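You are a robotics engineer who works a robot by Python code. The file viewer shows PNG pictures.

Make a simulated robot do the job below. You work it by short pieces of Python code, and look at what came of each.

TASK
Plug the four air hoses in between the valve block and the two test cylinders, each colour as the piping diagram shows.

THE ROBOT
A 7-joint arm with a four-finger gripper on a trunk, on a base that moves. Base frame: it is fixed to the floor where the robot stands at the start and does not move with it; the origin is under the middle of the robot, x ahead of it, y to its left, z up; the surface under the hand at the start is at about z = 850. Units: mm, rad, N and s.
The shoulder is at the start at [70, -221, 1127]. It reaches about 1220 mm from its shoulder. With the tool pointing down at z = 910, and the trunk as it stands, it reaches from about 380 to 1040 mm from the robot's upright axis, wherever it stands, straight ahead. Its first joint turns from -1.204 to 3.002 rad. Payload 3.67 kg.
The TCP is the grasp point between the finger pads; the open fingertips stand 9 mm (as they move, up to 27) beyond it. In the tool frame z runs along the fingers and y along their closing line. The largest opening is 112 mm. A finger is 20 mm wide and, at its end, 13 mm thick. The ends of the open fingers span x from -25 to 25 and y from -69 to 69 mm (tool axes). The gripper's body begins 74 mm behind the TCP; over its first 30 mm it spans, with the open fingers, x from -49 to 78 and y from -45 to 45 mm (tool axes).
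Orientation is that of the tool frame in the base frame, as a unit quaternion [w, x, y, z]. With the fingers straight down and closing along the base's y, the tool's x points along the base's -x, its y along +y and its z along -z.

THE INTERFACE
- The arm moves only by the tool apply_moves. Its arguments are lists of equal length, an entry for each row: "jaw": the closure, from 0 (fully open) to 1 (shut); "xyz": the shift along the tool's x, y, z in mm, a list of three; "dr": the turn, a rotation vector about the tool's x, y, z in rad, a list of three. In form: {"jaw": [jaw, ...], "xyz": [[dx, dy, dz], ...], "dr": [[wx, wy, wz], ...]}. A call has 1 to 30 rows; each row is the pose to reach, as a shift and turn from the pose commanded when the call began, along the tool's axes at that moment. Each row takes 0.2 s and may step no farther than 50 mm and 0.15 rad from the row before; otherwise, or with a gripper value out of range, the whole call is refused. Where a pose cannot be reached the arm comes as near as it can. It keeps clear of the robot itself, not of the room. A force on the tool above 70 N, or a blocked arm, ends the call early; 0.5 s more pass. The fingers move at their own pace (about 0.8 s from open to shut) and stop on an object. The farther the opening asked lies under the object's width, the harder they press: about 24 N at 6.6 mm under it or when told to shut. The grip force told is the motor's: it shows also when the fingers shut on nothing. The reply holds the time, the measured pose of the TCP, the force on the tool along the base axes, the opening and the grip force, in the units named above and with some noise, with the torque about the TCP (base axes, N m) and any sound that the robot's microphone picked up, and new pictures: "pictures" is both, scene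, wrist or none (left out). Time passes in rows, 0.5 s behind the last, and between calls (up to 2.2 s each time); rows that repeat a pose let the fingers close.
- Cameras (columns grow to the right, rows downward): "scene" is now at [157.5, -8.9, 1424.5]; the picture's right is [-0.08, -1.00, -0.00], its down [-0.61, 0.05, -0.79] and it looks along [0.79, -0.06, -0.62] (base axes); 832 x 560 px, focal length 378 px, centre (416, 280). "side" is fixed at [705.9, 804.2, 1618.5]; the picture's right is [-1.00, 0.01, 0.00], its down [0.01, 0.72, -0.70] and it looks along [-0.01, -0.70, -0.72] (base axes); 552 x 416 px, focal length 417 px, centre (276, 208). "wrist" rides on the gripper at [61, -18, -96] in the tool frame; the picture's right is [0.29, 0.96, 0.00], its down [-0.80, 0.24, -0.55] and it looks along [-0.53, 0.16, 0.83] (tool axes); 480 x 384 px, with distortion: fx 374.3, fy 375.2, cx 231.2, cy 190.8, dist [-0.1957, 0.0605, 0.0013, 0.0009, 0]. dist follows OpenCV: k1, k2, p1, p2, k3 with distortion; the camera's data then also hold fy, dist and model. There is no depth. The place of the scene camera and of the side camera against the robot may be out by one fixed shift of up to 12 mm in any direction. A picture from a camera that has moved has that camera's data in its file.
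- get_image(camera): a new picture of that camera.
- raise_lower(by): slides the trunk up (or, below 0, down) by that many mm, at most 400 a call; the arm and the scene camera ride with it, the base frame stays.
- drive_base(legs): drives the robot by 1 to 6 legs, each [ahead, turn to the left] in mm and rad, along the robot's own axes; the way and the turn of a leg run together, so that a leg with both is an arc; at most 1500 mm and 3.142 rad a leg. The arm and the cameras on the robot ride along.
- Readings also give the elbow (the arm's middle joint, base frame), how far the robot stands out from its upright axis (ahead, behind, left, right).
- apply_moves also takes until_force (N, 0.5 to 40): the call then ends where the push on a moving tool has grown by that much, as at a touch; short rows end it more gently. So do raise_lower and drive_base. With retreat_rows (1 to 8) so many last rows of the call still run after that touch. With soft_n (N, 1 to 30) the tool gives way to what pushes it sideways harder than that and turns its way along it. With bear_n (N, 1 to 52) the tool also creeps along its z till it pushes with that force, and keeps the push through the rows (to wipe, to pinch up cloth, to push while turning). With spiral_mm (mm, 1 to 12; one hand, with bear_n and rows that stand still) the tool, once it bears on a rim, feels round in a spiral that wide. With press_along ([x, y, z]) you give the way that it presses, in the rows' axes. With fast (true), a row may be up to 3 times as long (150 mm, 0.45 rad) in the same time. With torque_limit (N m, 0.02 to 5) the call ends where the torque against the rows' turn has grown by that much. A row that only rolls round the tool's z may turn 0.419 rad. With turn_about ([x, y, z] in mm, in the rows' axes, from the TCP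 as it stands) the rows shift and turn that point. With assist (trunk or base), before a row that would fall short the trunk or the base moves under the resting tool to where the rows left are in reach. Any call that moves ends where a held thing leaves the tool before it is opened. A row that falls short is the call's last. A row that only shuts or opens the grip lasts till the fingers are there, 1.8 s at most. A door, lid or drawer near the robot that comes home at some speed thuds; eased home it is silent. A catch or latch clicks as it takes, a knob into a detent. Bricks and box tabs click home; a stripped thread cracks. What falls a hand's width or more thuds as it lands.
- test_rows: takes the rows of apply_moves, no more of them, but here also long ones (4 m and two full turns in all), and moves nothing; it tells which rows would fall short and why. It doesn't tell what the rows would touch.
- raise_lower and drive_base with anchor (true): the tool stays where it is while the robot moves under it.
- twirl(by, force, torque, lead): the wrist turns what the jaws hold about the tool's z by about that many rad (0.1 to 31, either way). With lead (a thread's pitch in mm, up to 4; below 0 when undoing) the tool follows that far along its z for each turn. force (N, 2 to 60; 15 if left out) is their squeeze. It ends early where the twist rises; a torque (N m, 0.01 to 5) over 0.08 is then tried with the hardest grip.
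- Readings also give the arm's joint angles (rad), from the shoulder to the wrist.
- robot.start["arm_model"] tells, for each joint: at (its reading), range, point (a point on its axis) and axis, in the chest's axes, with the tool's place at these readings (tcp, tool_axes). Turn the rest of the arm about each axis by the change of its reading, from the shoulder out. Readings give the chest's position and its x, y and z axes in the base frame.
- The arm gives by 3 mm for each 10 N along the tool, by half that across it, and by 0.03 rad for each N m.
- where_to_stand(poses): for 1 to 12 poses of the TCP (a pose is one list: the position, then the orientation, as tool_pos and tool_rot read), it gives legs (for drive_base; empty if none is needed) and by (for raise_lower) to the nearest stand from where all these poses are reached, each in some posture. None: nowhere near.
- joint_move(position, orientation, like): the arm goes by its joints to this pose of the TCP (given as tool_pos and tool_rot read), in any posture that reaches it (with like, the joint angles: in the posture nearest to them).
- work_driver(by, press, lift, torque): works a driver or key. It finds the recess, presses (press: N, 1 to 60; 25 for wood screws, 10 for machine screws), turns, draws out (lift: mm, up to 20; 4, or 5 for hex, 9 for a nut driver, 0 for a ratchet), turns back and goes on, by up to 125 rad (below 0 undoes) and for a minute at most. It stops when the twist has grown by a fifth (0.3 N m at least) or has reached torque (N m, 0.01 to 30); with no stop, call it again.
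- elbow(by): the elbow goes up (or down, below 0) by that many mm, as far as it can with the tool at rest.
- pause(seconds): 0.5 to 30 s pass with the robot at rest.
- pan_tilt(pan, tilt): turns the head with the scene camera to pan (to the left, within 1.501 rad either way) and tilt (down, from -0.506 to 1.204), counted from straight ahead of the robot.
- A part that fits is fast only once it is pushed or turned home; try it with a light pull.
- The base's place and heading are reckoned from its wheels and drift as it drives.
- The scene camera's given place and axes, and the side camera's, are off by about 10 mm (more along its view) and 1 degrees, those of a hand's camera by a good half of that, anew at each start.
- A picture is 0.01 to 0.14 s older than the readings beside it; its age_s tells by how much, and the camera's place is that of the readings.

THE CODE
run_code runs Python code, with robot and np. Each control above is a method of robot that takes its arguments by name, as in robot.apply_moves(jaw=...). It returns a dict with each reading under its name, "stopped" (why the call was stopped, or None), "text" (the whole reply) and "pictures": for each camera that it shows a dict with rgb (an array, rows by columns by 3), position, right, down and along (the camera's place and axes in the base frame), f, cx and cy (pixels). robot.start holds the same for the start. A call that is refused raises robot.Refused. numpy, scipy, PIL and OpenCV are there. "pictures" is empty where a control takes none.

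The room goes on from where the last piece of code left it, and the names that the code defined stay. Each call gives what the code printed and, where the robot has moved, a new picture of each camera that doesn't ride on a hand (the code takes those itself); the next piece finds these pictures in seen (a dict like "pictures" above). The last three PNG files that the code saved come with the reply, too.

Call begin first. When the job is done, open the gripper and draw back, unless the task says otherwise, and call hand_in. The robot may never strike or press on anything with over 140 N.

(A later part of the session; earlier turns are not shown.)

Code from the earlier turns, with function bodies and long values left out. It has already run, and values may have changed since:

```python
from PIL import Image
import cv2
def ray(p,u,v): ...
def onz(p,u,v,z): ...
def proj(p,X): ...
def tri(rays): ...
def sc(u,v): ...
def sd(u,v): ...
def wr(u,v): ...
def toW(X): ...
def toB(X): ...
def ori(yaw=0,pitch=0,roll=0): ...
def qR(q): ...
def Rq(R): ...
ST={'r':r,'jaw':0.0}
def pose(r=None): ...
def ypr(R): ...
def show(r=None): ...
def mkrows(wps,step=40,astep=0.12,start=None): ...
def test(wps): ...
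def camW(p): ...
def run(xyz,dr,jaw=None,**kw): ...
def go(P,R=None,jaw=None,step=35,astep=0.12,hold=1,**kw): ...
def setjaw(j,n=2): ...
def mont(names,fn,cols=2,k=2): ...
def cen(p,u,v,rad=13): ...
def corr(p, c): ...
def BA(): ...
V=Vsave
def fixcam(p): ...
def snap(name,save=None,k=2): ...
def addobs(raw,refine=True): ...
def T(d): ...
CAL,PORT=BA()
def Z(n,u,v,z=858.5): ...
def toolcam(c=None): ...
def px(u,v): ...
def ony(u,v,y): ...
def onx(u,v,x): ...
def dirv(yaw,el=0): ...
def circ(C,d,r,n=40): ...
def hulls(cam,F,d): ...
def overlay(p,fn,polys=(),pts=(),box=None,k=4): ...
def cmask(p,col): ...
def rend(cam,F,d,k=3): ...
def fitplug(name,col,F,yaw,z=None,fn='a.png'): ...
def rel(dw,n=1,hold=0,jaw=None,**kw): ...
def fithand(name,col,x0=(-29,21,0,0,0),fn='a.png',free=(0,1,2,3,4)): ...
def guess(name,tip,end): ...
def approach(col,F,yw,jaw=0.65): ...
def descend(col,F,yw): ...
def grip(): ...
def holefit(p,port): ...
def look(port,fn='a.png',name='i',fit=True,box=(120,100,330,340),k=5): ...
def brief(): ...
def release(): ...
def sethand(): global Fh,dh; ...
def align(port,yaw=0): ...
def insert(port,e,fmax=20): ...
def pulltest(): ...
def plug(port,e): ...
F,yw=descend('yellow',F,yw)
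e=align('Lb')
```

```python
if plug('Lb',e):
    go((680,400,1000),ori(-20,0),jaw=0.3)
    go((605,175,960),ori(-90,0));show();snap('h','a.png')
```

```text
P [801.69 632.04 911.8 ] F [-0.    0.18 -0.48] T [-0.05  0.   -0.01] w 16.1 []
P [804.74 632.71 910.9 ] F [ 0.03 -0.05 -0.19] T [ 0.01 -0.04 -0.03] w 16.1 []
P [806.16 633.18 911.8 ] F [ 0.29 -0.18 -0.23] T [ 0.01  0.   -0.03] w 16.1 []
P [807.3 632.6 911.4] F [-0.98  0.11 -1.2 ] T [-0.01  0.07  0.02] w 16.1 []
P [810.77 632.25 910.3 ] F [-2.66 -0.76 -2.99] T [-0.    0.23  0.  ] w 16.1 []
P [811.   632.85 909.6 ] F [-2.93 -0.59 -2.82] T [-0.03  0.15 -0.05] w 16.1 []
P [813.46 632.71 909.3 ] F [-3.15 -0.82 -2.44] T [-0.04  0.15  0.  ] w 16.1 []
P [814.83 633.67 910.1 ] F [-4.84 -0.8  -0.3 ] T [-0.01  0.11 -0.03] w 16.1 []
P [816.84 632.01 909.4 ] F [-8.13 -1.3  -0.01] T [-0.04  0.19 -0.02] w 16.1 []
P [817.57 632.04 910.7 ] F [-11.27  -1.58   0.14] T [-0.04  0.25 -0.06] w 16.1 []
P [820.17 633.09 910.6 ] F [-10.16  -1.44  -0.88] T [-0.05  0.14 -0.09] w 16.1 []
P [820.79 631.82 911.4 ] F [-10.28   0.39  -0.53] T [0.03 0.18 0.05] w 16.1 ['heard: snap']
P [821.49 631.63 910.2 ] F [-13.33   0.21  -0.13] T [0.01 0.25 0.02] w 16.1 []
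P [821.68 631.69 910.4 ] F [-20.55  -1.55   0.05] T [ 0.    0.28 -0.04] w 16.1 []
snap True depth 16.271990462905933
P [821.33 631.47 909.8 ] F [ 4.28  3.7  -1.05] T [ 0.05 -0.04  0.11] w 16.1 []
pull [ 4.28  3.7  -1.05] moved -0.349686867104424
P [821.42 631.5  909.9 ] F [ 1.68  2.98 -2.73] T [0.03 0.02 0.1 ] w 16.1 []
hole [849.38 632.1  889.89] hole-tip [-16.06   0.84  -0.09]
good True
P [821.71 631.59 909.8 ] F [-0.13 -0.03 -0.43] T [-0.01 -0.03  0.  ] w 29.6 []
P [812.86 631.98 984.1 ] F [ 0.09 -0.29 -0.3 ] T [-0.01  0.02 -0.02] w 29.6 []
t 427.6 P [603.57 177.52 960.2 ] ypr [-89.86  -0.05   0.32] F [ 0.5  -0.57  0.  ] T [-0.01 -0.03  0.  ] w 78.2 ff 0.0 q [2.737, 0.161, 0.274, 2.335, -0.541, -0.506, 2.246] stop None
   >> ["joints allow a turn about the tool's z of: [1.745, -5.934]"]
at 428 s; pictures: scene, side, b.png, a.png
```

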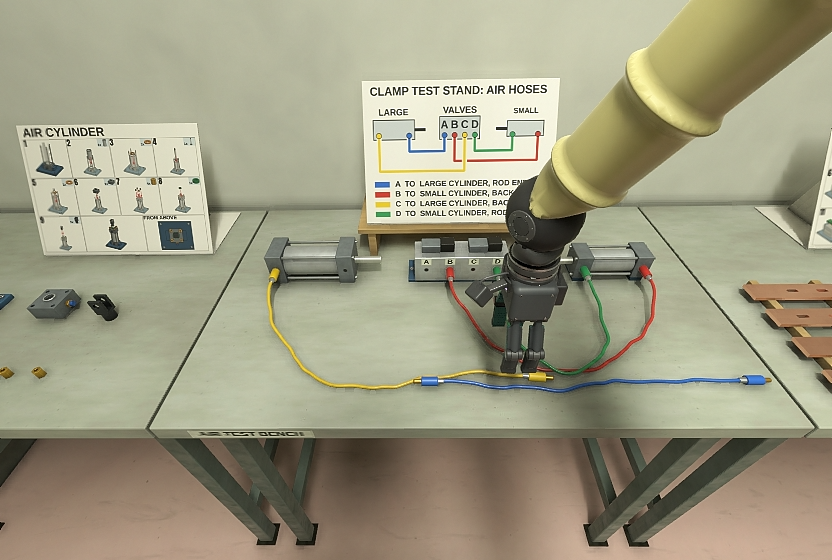

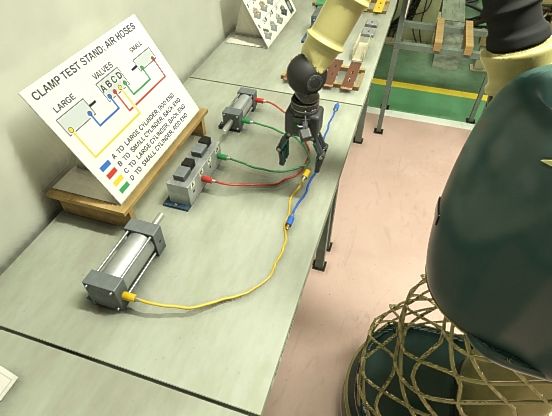

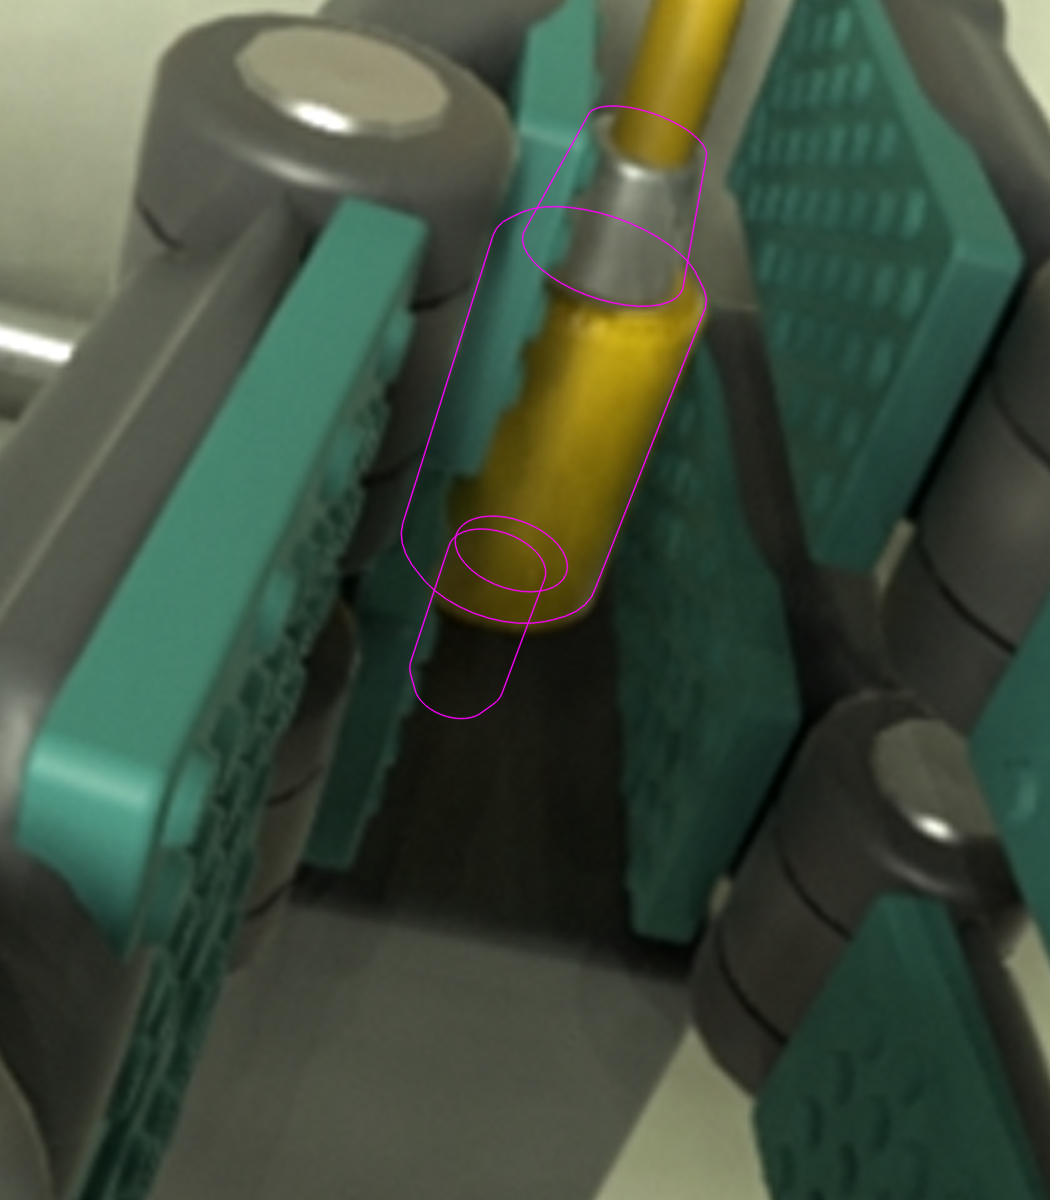

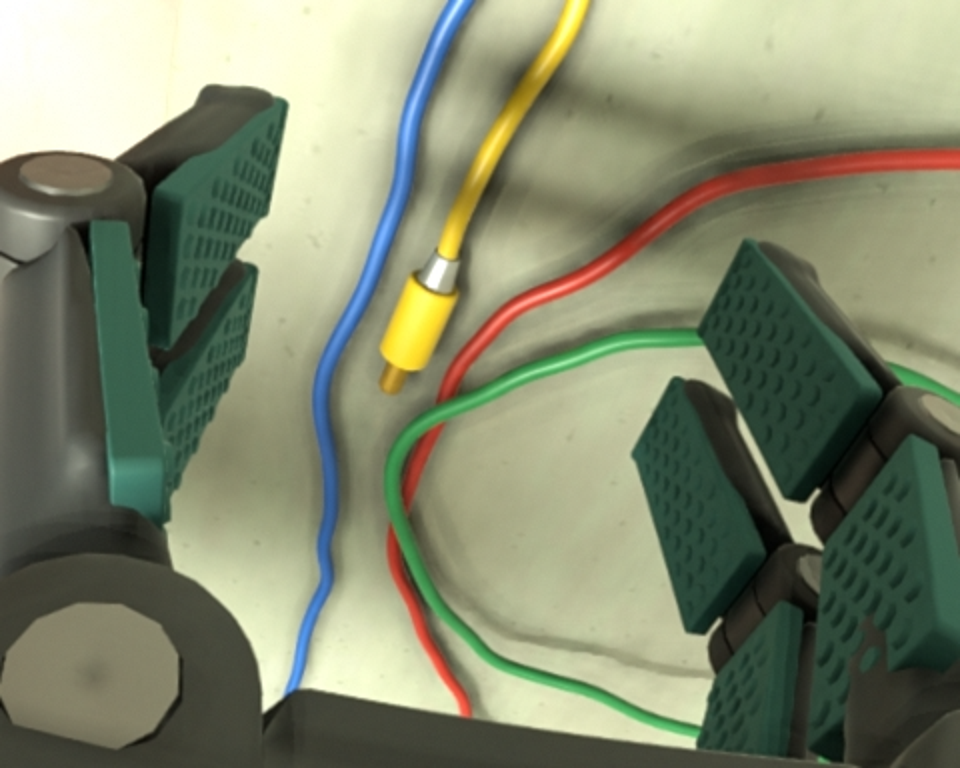

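```python
F,yw=guess('h',(387,394),(447,256));F,yw=fitplug('h','yellow',F,yw,fn=None)
go((605,290,975),ori(-90,0));snap('h3')
def topview(names,u0,u1,v0,v1,fn,z=854,s=3):
    uu,vv=np.meshgrid(np.arange(u1,u0,-1/s),np.arange(v1,v0,-1/s),indexing='ij')
    X=np.stack([uu.ravel(),vv.ravel(),np.full(uu.size,z)],1);out=[]
    for n in names:
        cam=corr(V[n],CAL);q=proj(cam,X).astype(np.float32)
        Xc=X-cam['position'];bad=(Xc@cam['along'])/np.linalg.norm(Xc,axis=1)<0.68;q[bad]=-10
        im=cv2.remap(V[n]['rgb'],q[:,0].reshape(uu.shape),q[:,1].reshape(uu.shape),cv2.INTER_CUBIC)
        for u in range(int(np.ceil(u0/50)*50),u1,50):
            y=int((u1-u)*s);cv2.line(im,(0,y),(im.shape[1],y),(120,120,120),1);cv2.putText(im,str(u),(2,y-2),0,.5,(255,0,255),1)
        for v in range(int(np.ceil(v0/50)*50),v1,50):
            x=int((v1-v)*s);cv2.line(im,(x,0),(x,im.shape[0]),(120,120,120),1);cv2.putText(im,str(v),(x+2,14),0,.5,(255,0,255),1)
        out.append(im)
    Image.fromarray(np.vstack(out)).save(fn)
topview(['h','h3'],520,730,30,380,'a.png')
```

```text
len 52.88772959089402
fit h [599.84 110.42 858.5 ] -95.83133758950945 in tool [-66.71  -4.34 102.03]
at 430 s; pictures: scene, side, a.png
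```

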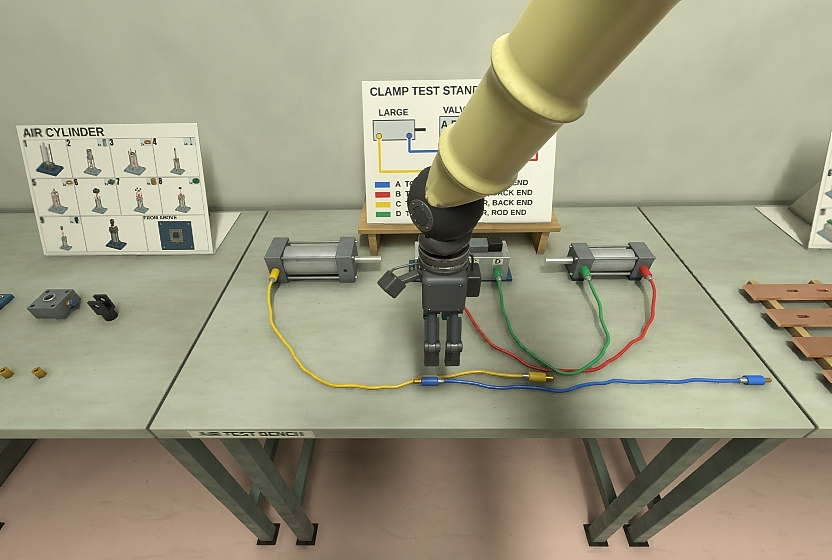

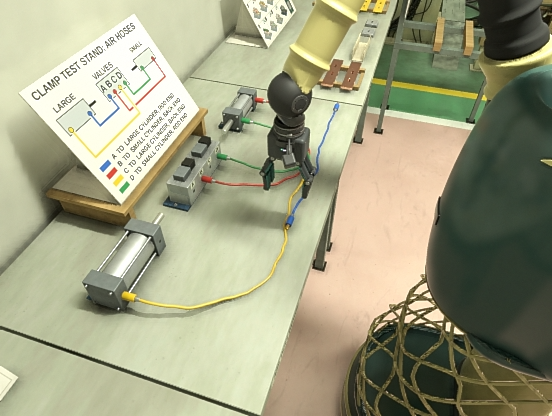

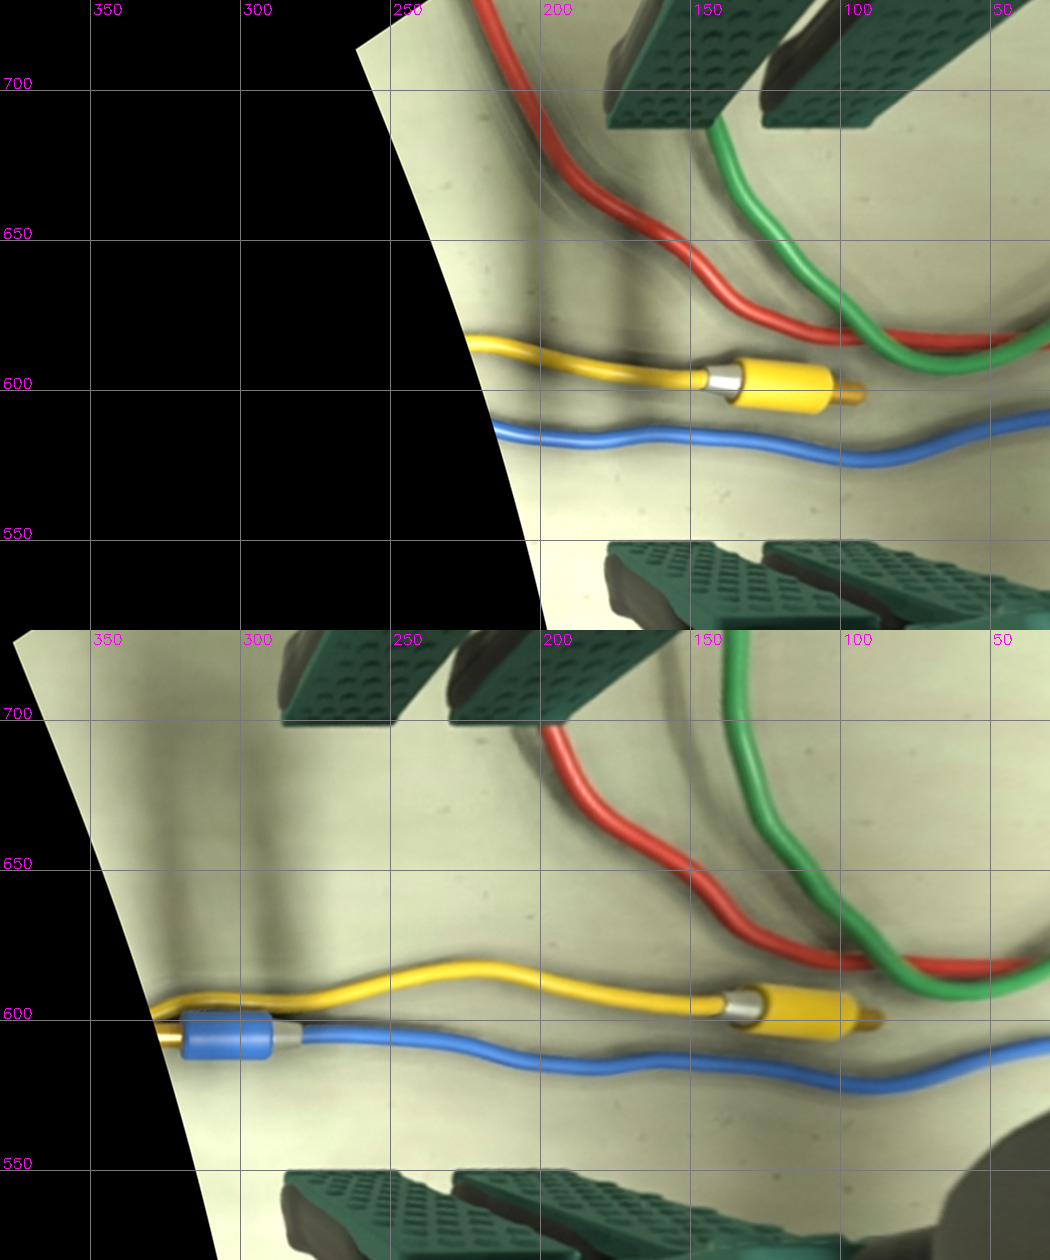

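```python
go((616.5,209,895),ori(-97,0),jaw=0.80,step=20);show();snap('h')
topview(['h'],560,680,120,280,'b.png',s=5)
Image.fromarray(V['h']['rgb']).resize((960,768),Image.BICUBIC).save('a.png')
```

```text
t 431.7 P [615.24 208.32 893.5 ] ypr [-97.36  -0.16  -0.04] F [ 0.28 -0.22 -0.3 ] T [0.03 0.03 0.01] w 22.2 ff 0.1 q [2.602, 0.021, 0.265, 2.304, -0.457, -0.347, 2.349] stop None
   >> ["joints allow a turn about the tool's z of: [1.396, -6.109]"]
at 432 s; pictures: scene, side, b.png, a.png
```

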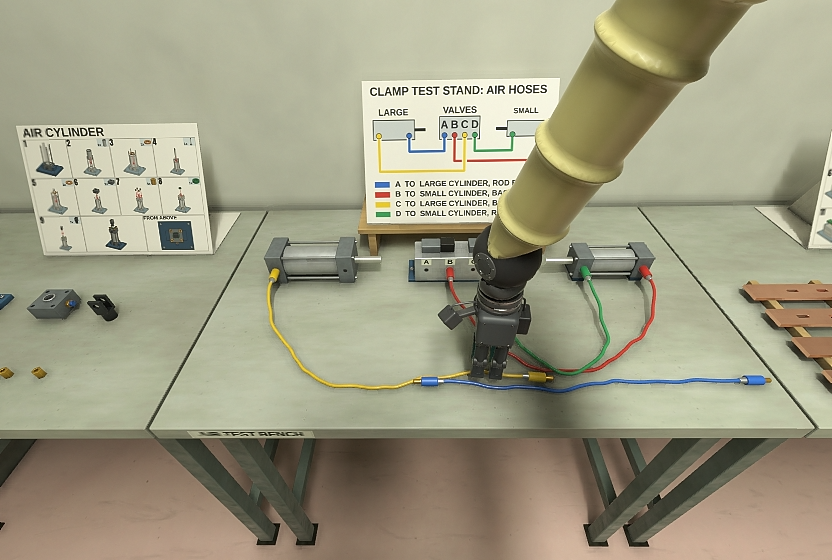

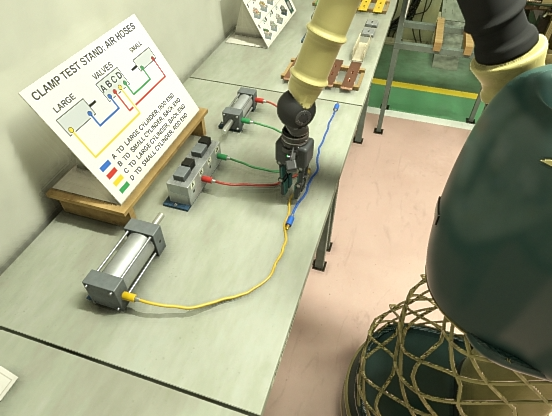

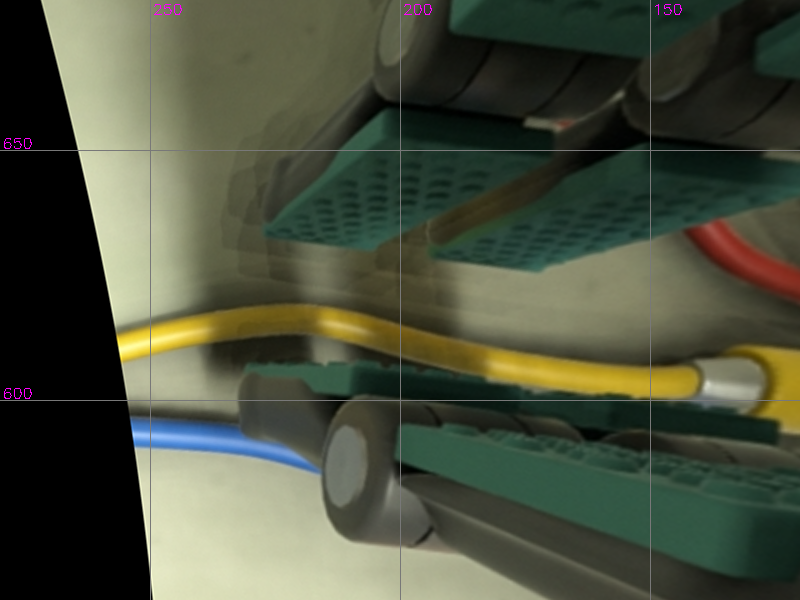

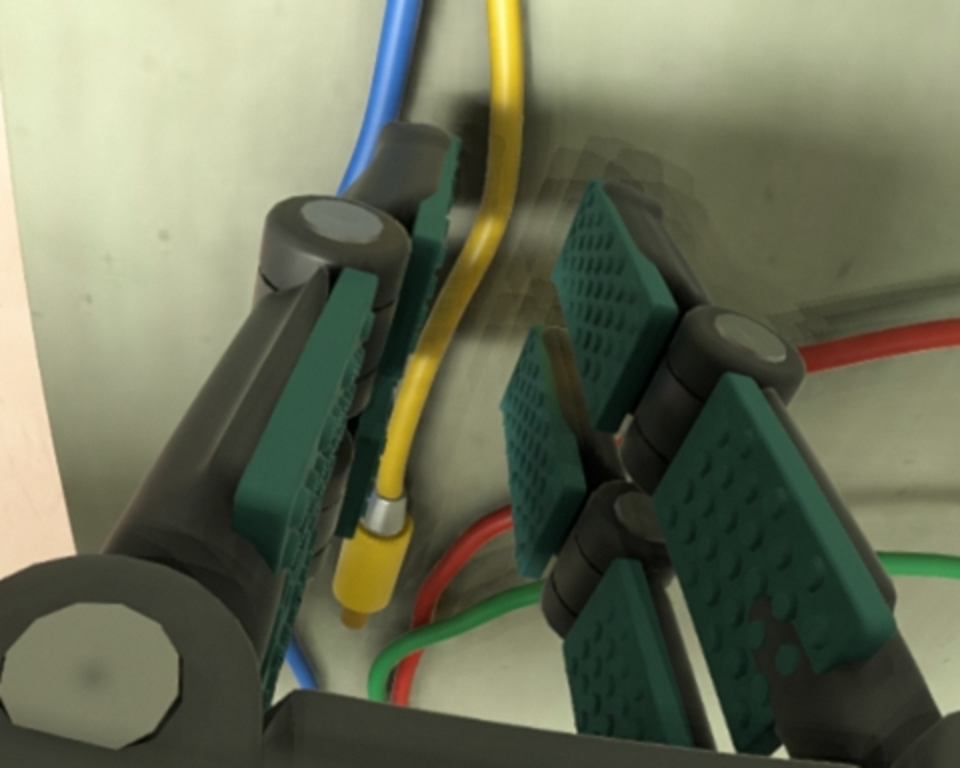

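```python
rel((1,0,-8),n=2)
rel((0,0,-12),n=12,until_force=3);show()
rel((0,0,0.5),n=1)
setjaw(0.975,4);show();snap('g','b.png')
if pose()[0][2]<880.5 and 2.5<ST['r']['gripper_width']<9:
    rel((10,25,10),n=4)
    go((657,322,892),ori(-95,0),step=10,until_force=5);show()
    snap('g','a.png')
```

```text
t 435.9 P [616.24 209.8  878.6 ] ypr [-96.95  -0.1    0.06] F [0.55 0.91 1.1 ] T [-0.01  0.03 -0.01] w 22.2 ff 0.1 q [2.569, -0.002, 0.255, 2.299, -0.454, -0.312, 2.347] stop stopped in row 11: the force on the tool changed by as much as was asked; the commanded pose now lies on the row's line, as far along as the tool got
   >> ["joints allow a turn about the tool's z of: [1.396, -6.109]", "stopped in row 11: the force on the tool changed by as much as was asked; the commanded pose now lies on the row's line, as far along as the tool got"]
t 437.7 P [615.07 209.84 877.3 ] ypr [-96.95  -0.1    0.06] F [-0.57 -0.18  1.  ] T [-0.02  0.02  0.02] w 6.1 ff 10.3 q [2.569, 0.0, 0.255, 2.3, -0.454, -0.311, 2.347] stop None
   >> ['mean force: [-0.11, -0.23, 0.16]', "joints allow a turn about the tool's z of: [1.396, -6.109]"]
t 444.1 P [658.02 321.21 892.  ] ypr [-95.55   0.06   0.1 ] F [ 0.57 -0.45 -0.4 ] T [-0.01  0.01  0.  ] w 6.1 ff 10.4 q [2.538, -0.106, 0.415, 2.129, -0.358, -0.44, 2.398] stop None
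   >> ["joints allow a turn about the tool's z of: [0.873, -6.109]"]
at 445 s; pictures: scene, side, b.png, a.png
```

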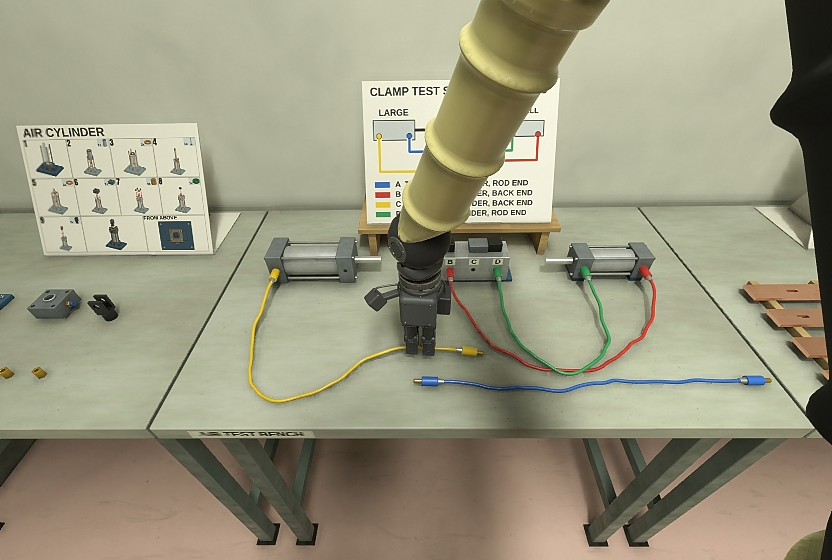

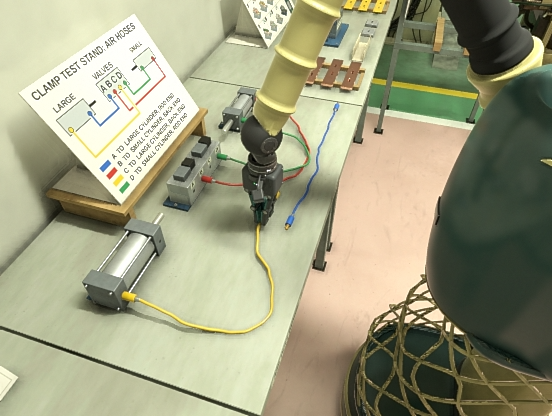

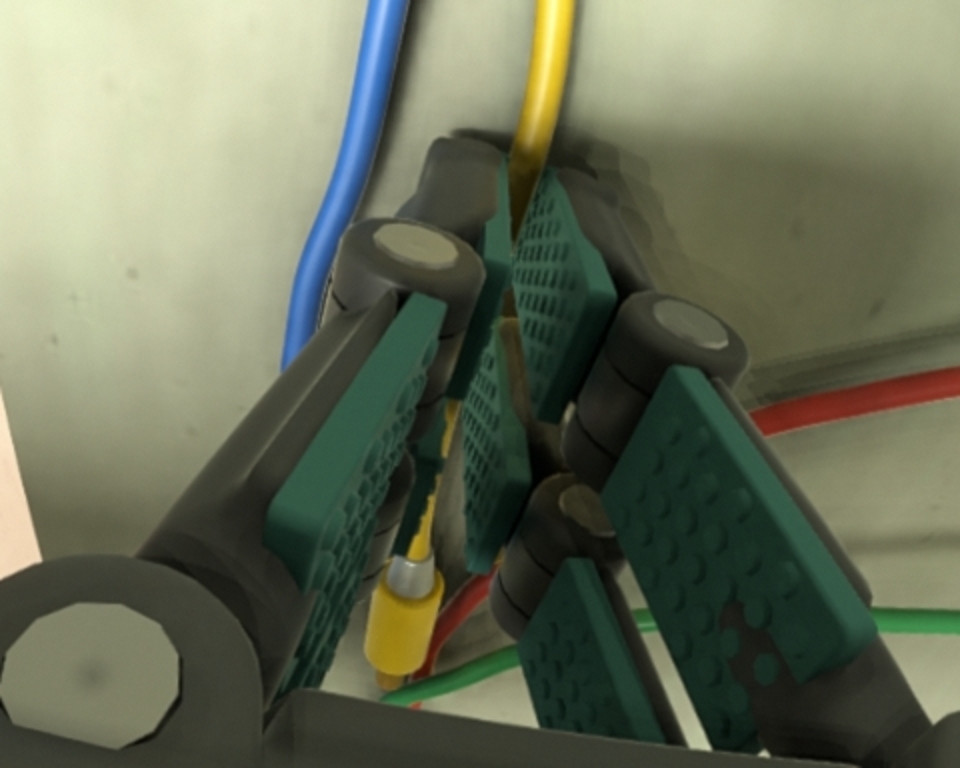

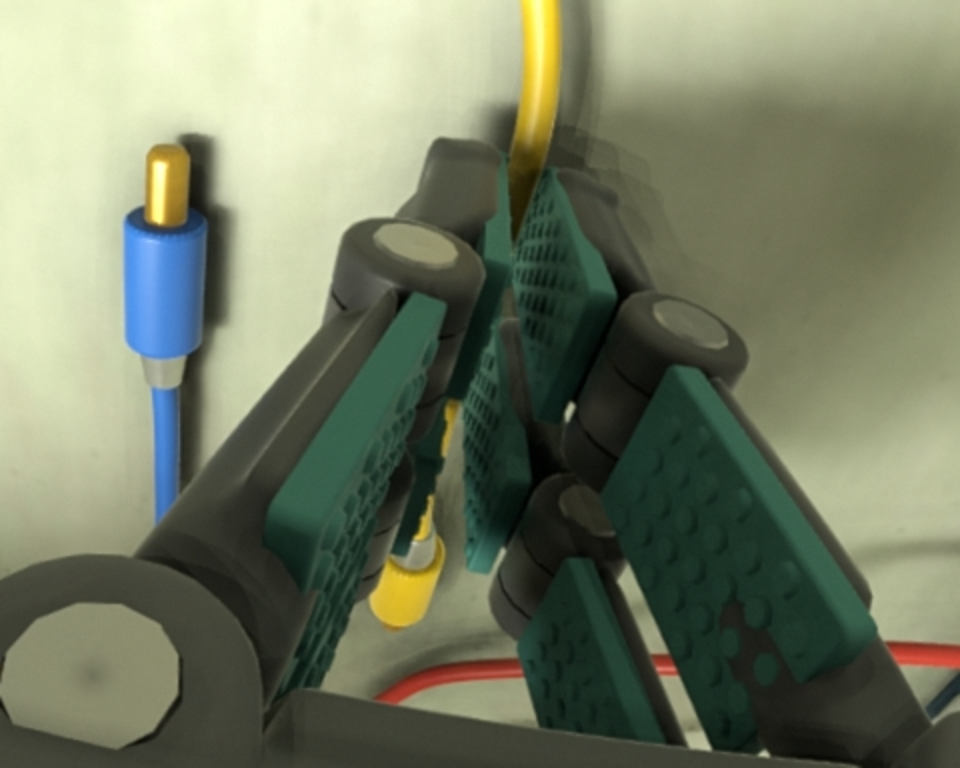

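```python
rel((0,0,-12),n=6,hold=1,until_force=3);show()
setjaw(0.75,3)
rel((0,0,55),n=4)
go((657,275,945),ori(-95,0),jaw=0.6);show();snap('h','a.png');
```

```text
t 446.3 P [656.89 321.47 879.3 ] ypr [-95.55   0.06   0.1 ] F [-0.06 -0.13  0.2 ] T [-0.   -0.06  0.  ] w 6.1 ff 11.0 q [2.52, -0.12, 0.407, 2.128, -0.356, -0.417, 2.396] stop None
   >> ["joints allow a turn about the tool's z of: [0.873, -6.109]"]
t 449.5 P [655.61 274.81 945.  ] ypr [-95.04  -0.19   0.13] F [-0.61 -0.72 -0.5 ] T [-0.01 -0.    0.03] w 44.9 ff 0.0 q [2.628, 0.005, 0.387, 2.169, -0.386, -0.522, 2.339] stop None
   >> ["joints allow a turn about the tool's z of: [1.222, -6.109]"]
at 450 s; pictures: scene, side, a.png
```

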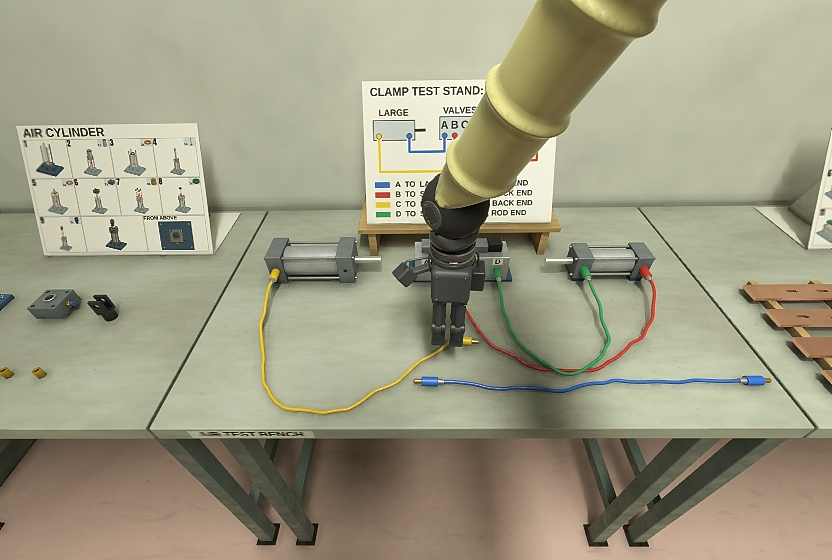

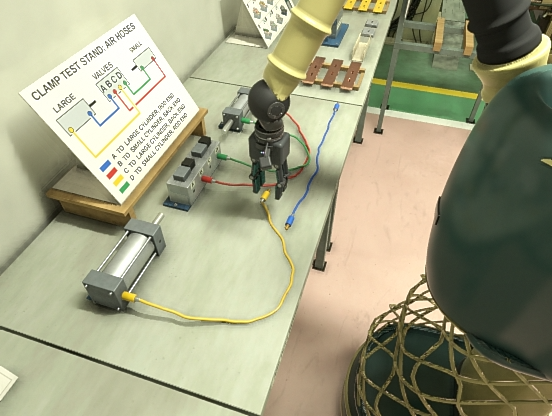

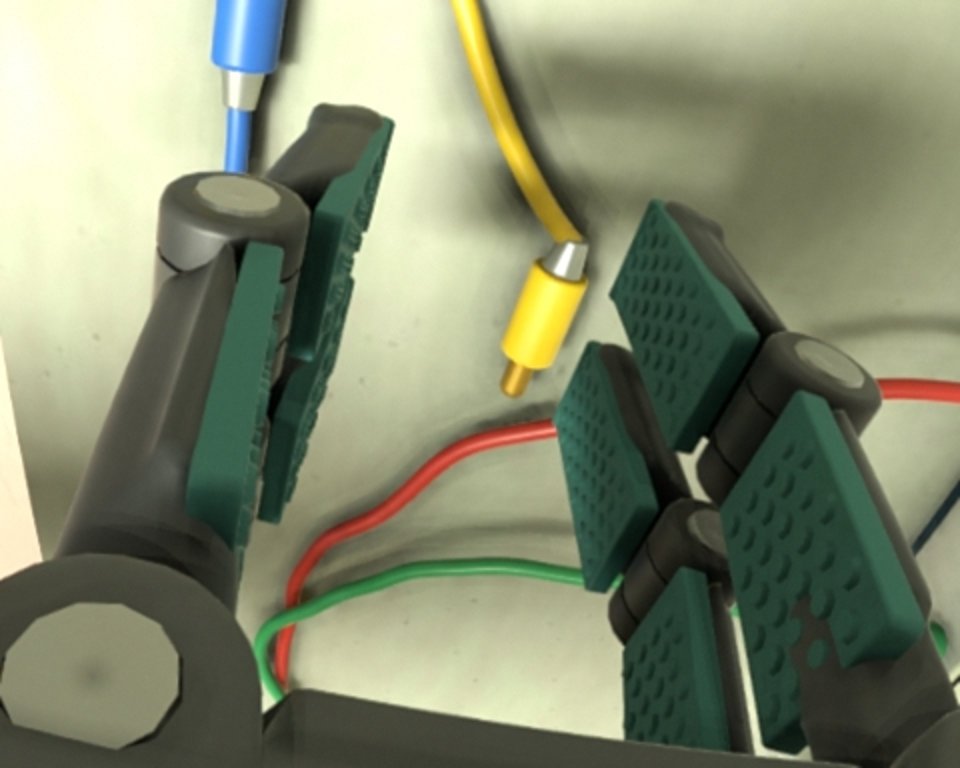

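```python
F,yw=guess('h',(510,397),(574,243));F,yw=fitplug('h','yellow',F,yw)
F,yw=approach('yellow',F,yw,jaw=0.58)
```

```text
len 52.40961235152625
fit h [680.09 226.67 858.5 ] -95.75387701658224 in tool [-45.68  28.52  86.75]
fit h [679.94 227.04 858.5 ] -95.95081886122307 in tool [-28.03   0.26  39.69]
at 452 s; pictures: scene, side, a.png, b.png
```

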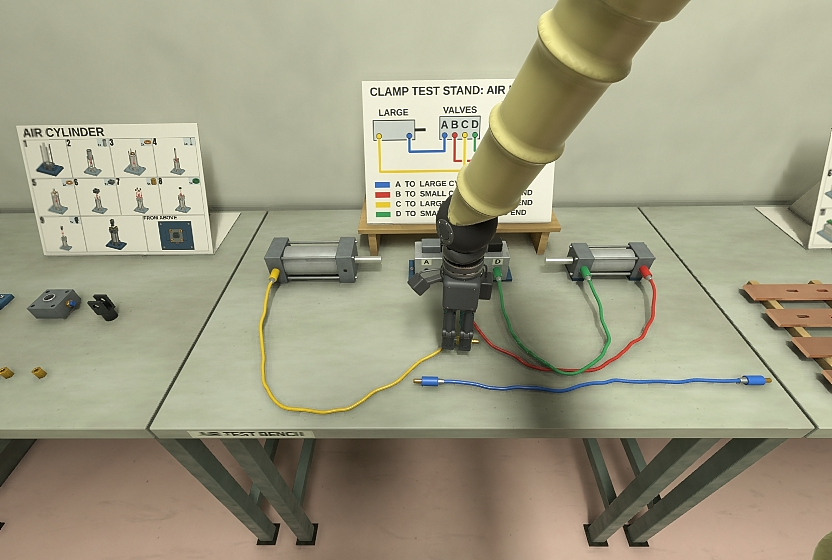

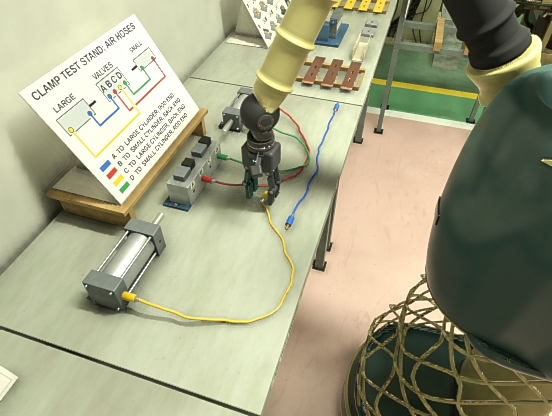

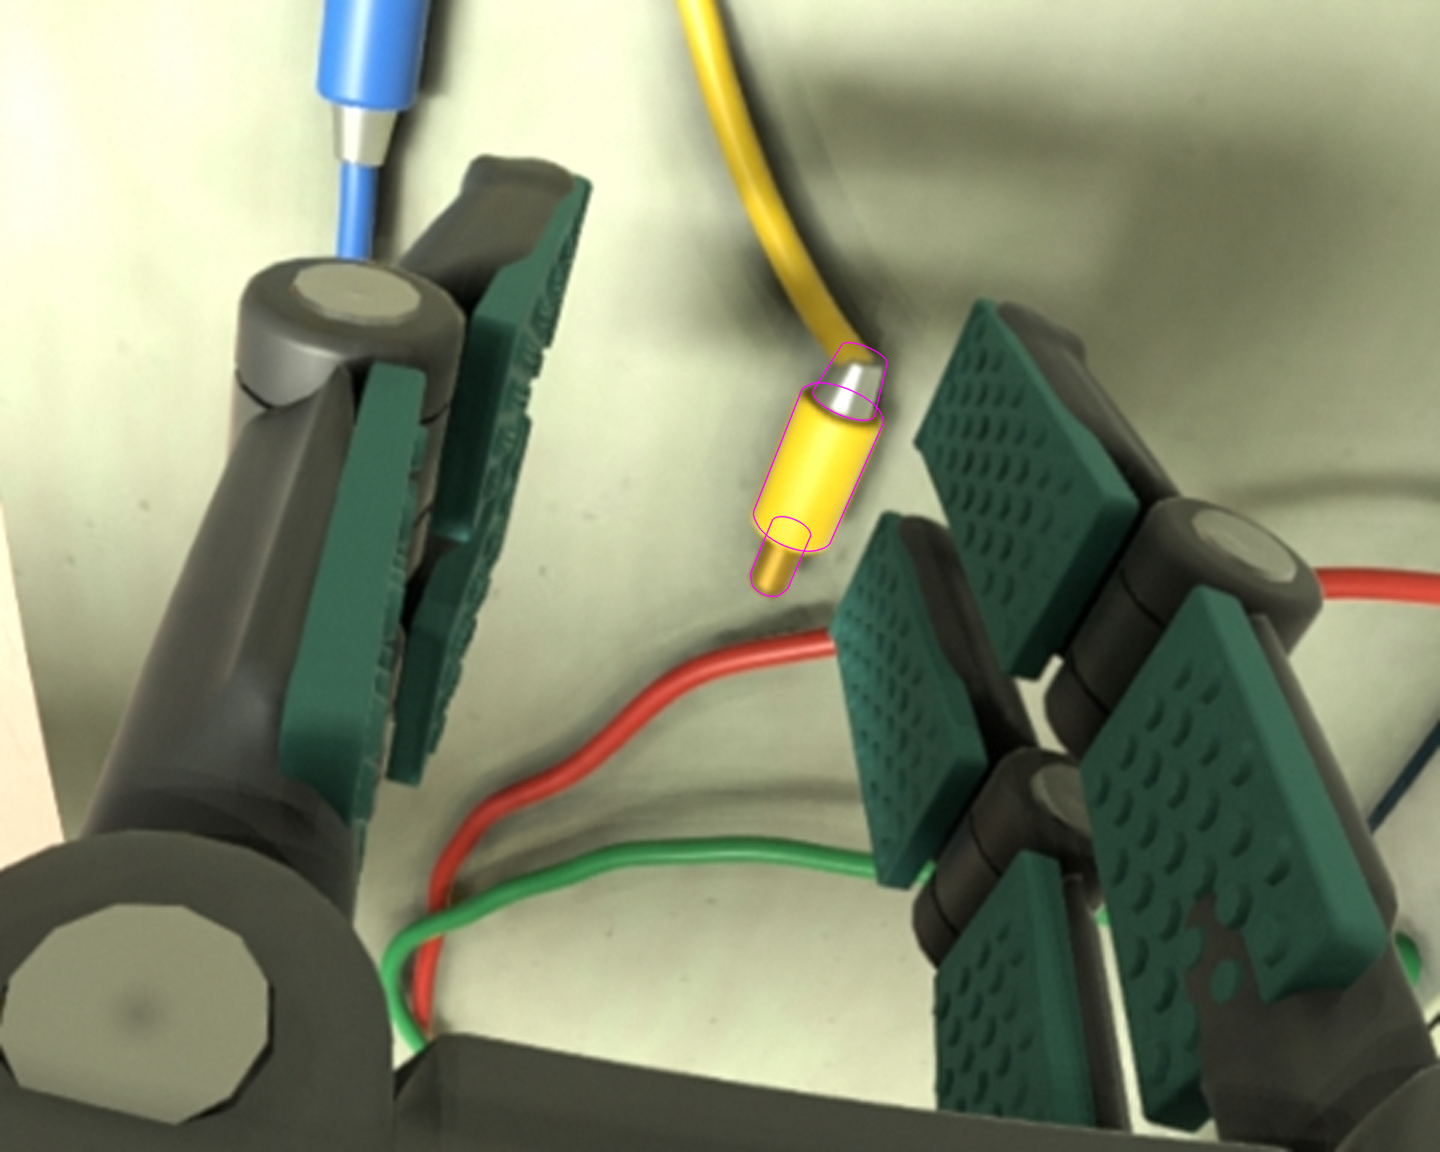

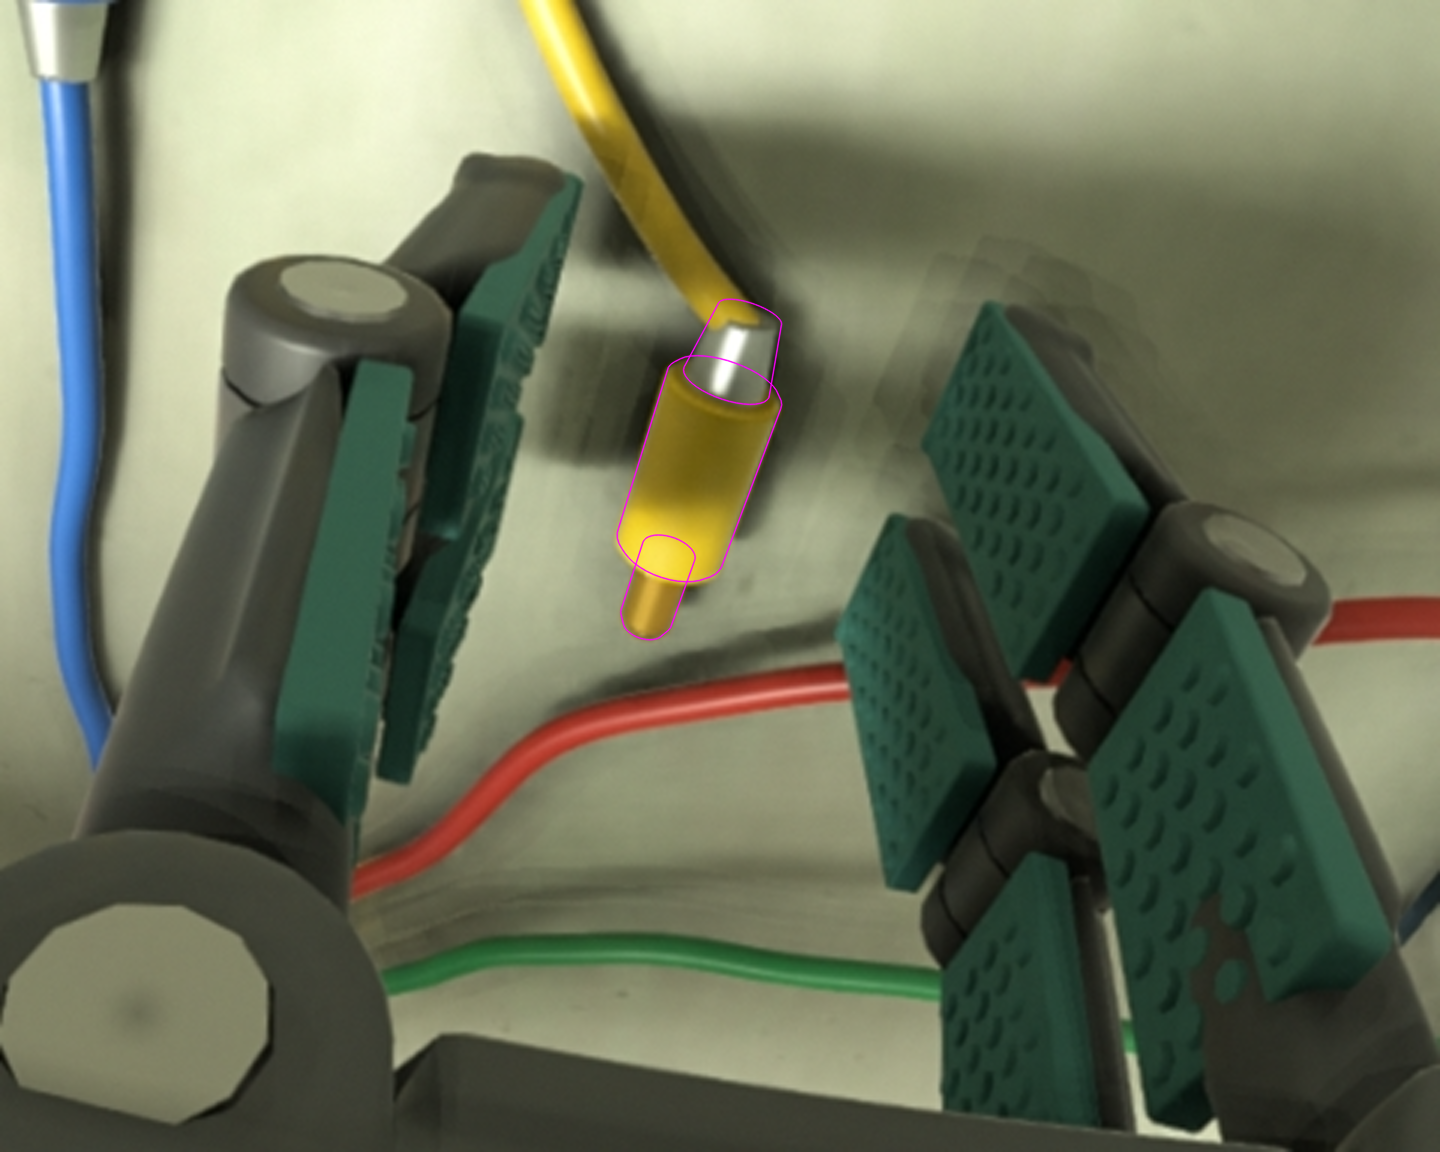

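```python
F,yw=descend('yellow',F,yw)
sethand();setjaw(0.7);grip()
rel((0,4,62),n=6,hold=1)
go((740,215,945),ori(-40,0),step=12,astep=0.07)
go((785,206,940),ori(0,0),step=12,astep=0.07)
e=align('C')
```

```text
t 454.9 P [683.72 255.22 880.9 ] ypr [-95.97  -0.19  -0.29] F [ 0.32 -0.    2.2 ] T [0.   0.   0.01] w 46.8 ff 0.7 q [2.499, -0.012, 0.319, 2.119, -0.419, -0.44, 2.328] stop stopped in row 9: the force on the tool changed by as much as was asked; the commanded pose now lies on the row's line, as far along as the tool got
   >> ["joints allow a turn about the tool's z of: [1.222, -5.934]", "stopped in row 9: the force on the tool changed by as much as was asked; the commanded pose now lies on the row's line, as far along as the tool got"]
fit h2 [683.03 230.68 861.  ] -90.96164803293695 in tool [-24.54   1.97  19.91]
t 458.4 P [683.94 255.5  883.3 ] ypr [-95.97   0.07  -0.32] F [ 0.28 -0.54  2.1 ] T [ 0.03 -0.01  0.01] w 16.0 ff 23.6 q [2.503, -0.017, 0.321, 2.117, -0.417, -0.447, 2.328] stop None
   >> ['mean force: [-0.41, -0.02, 1.45]', "joints allow a turn about the tool's z of: [1.222, -5.934]"]
t 467.9 P [787.17 207.49 908.9 ] ypr [ 0.01 -0.13  0.1 ] F [ 0.76 -0.07  0.2 ] T [-0.02  0.    0.02] w 16.0 ff 23.7 q [2.304, 0.384, 0.574, 1.894, -0.955, -0.848, 0.916] stop None
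   >> ["joints allow a turn about the tool's z of: [3.142, -4.014]"]
hole [850.15 208.45 888.97] hole-tip [23.25  1.36  0.26]
hole [850.15 203.73 890.35] hole-tip [10.79 -3.82  1.44]
at 470 s; pictures: scene, side, b.png, a.png
```

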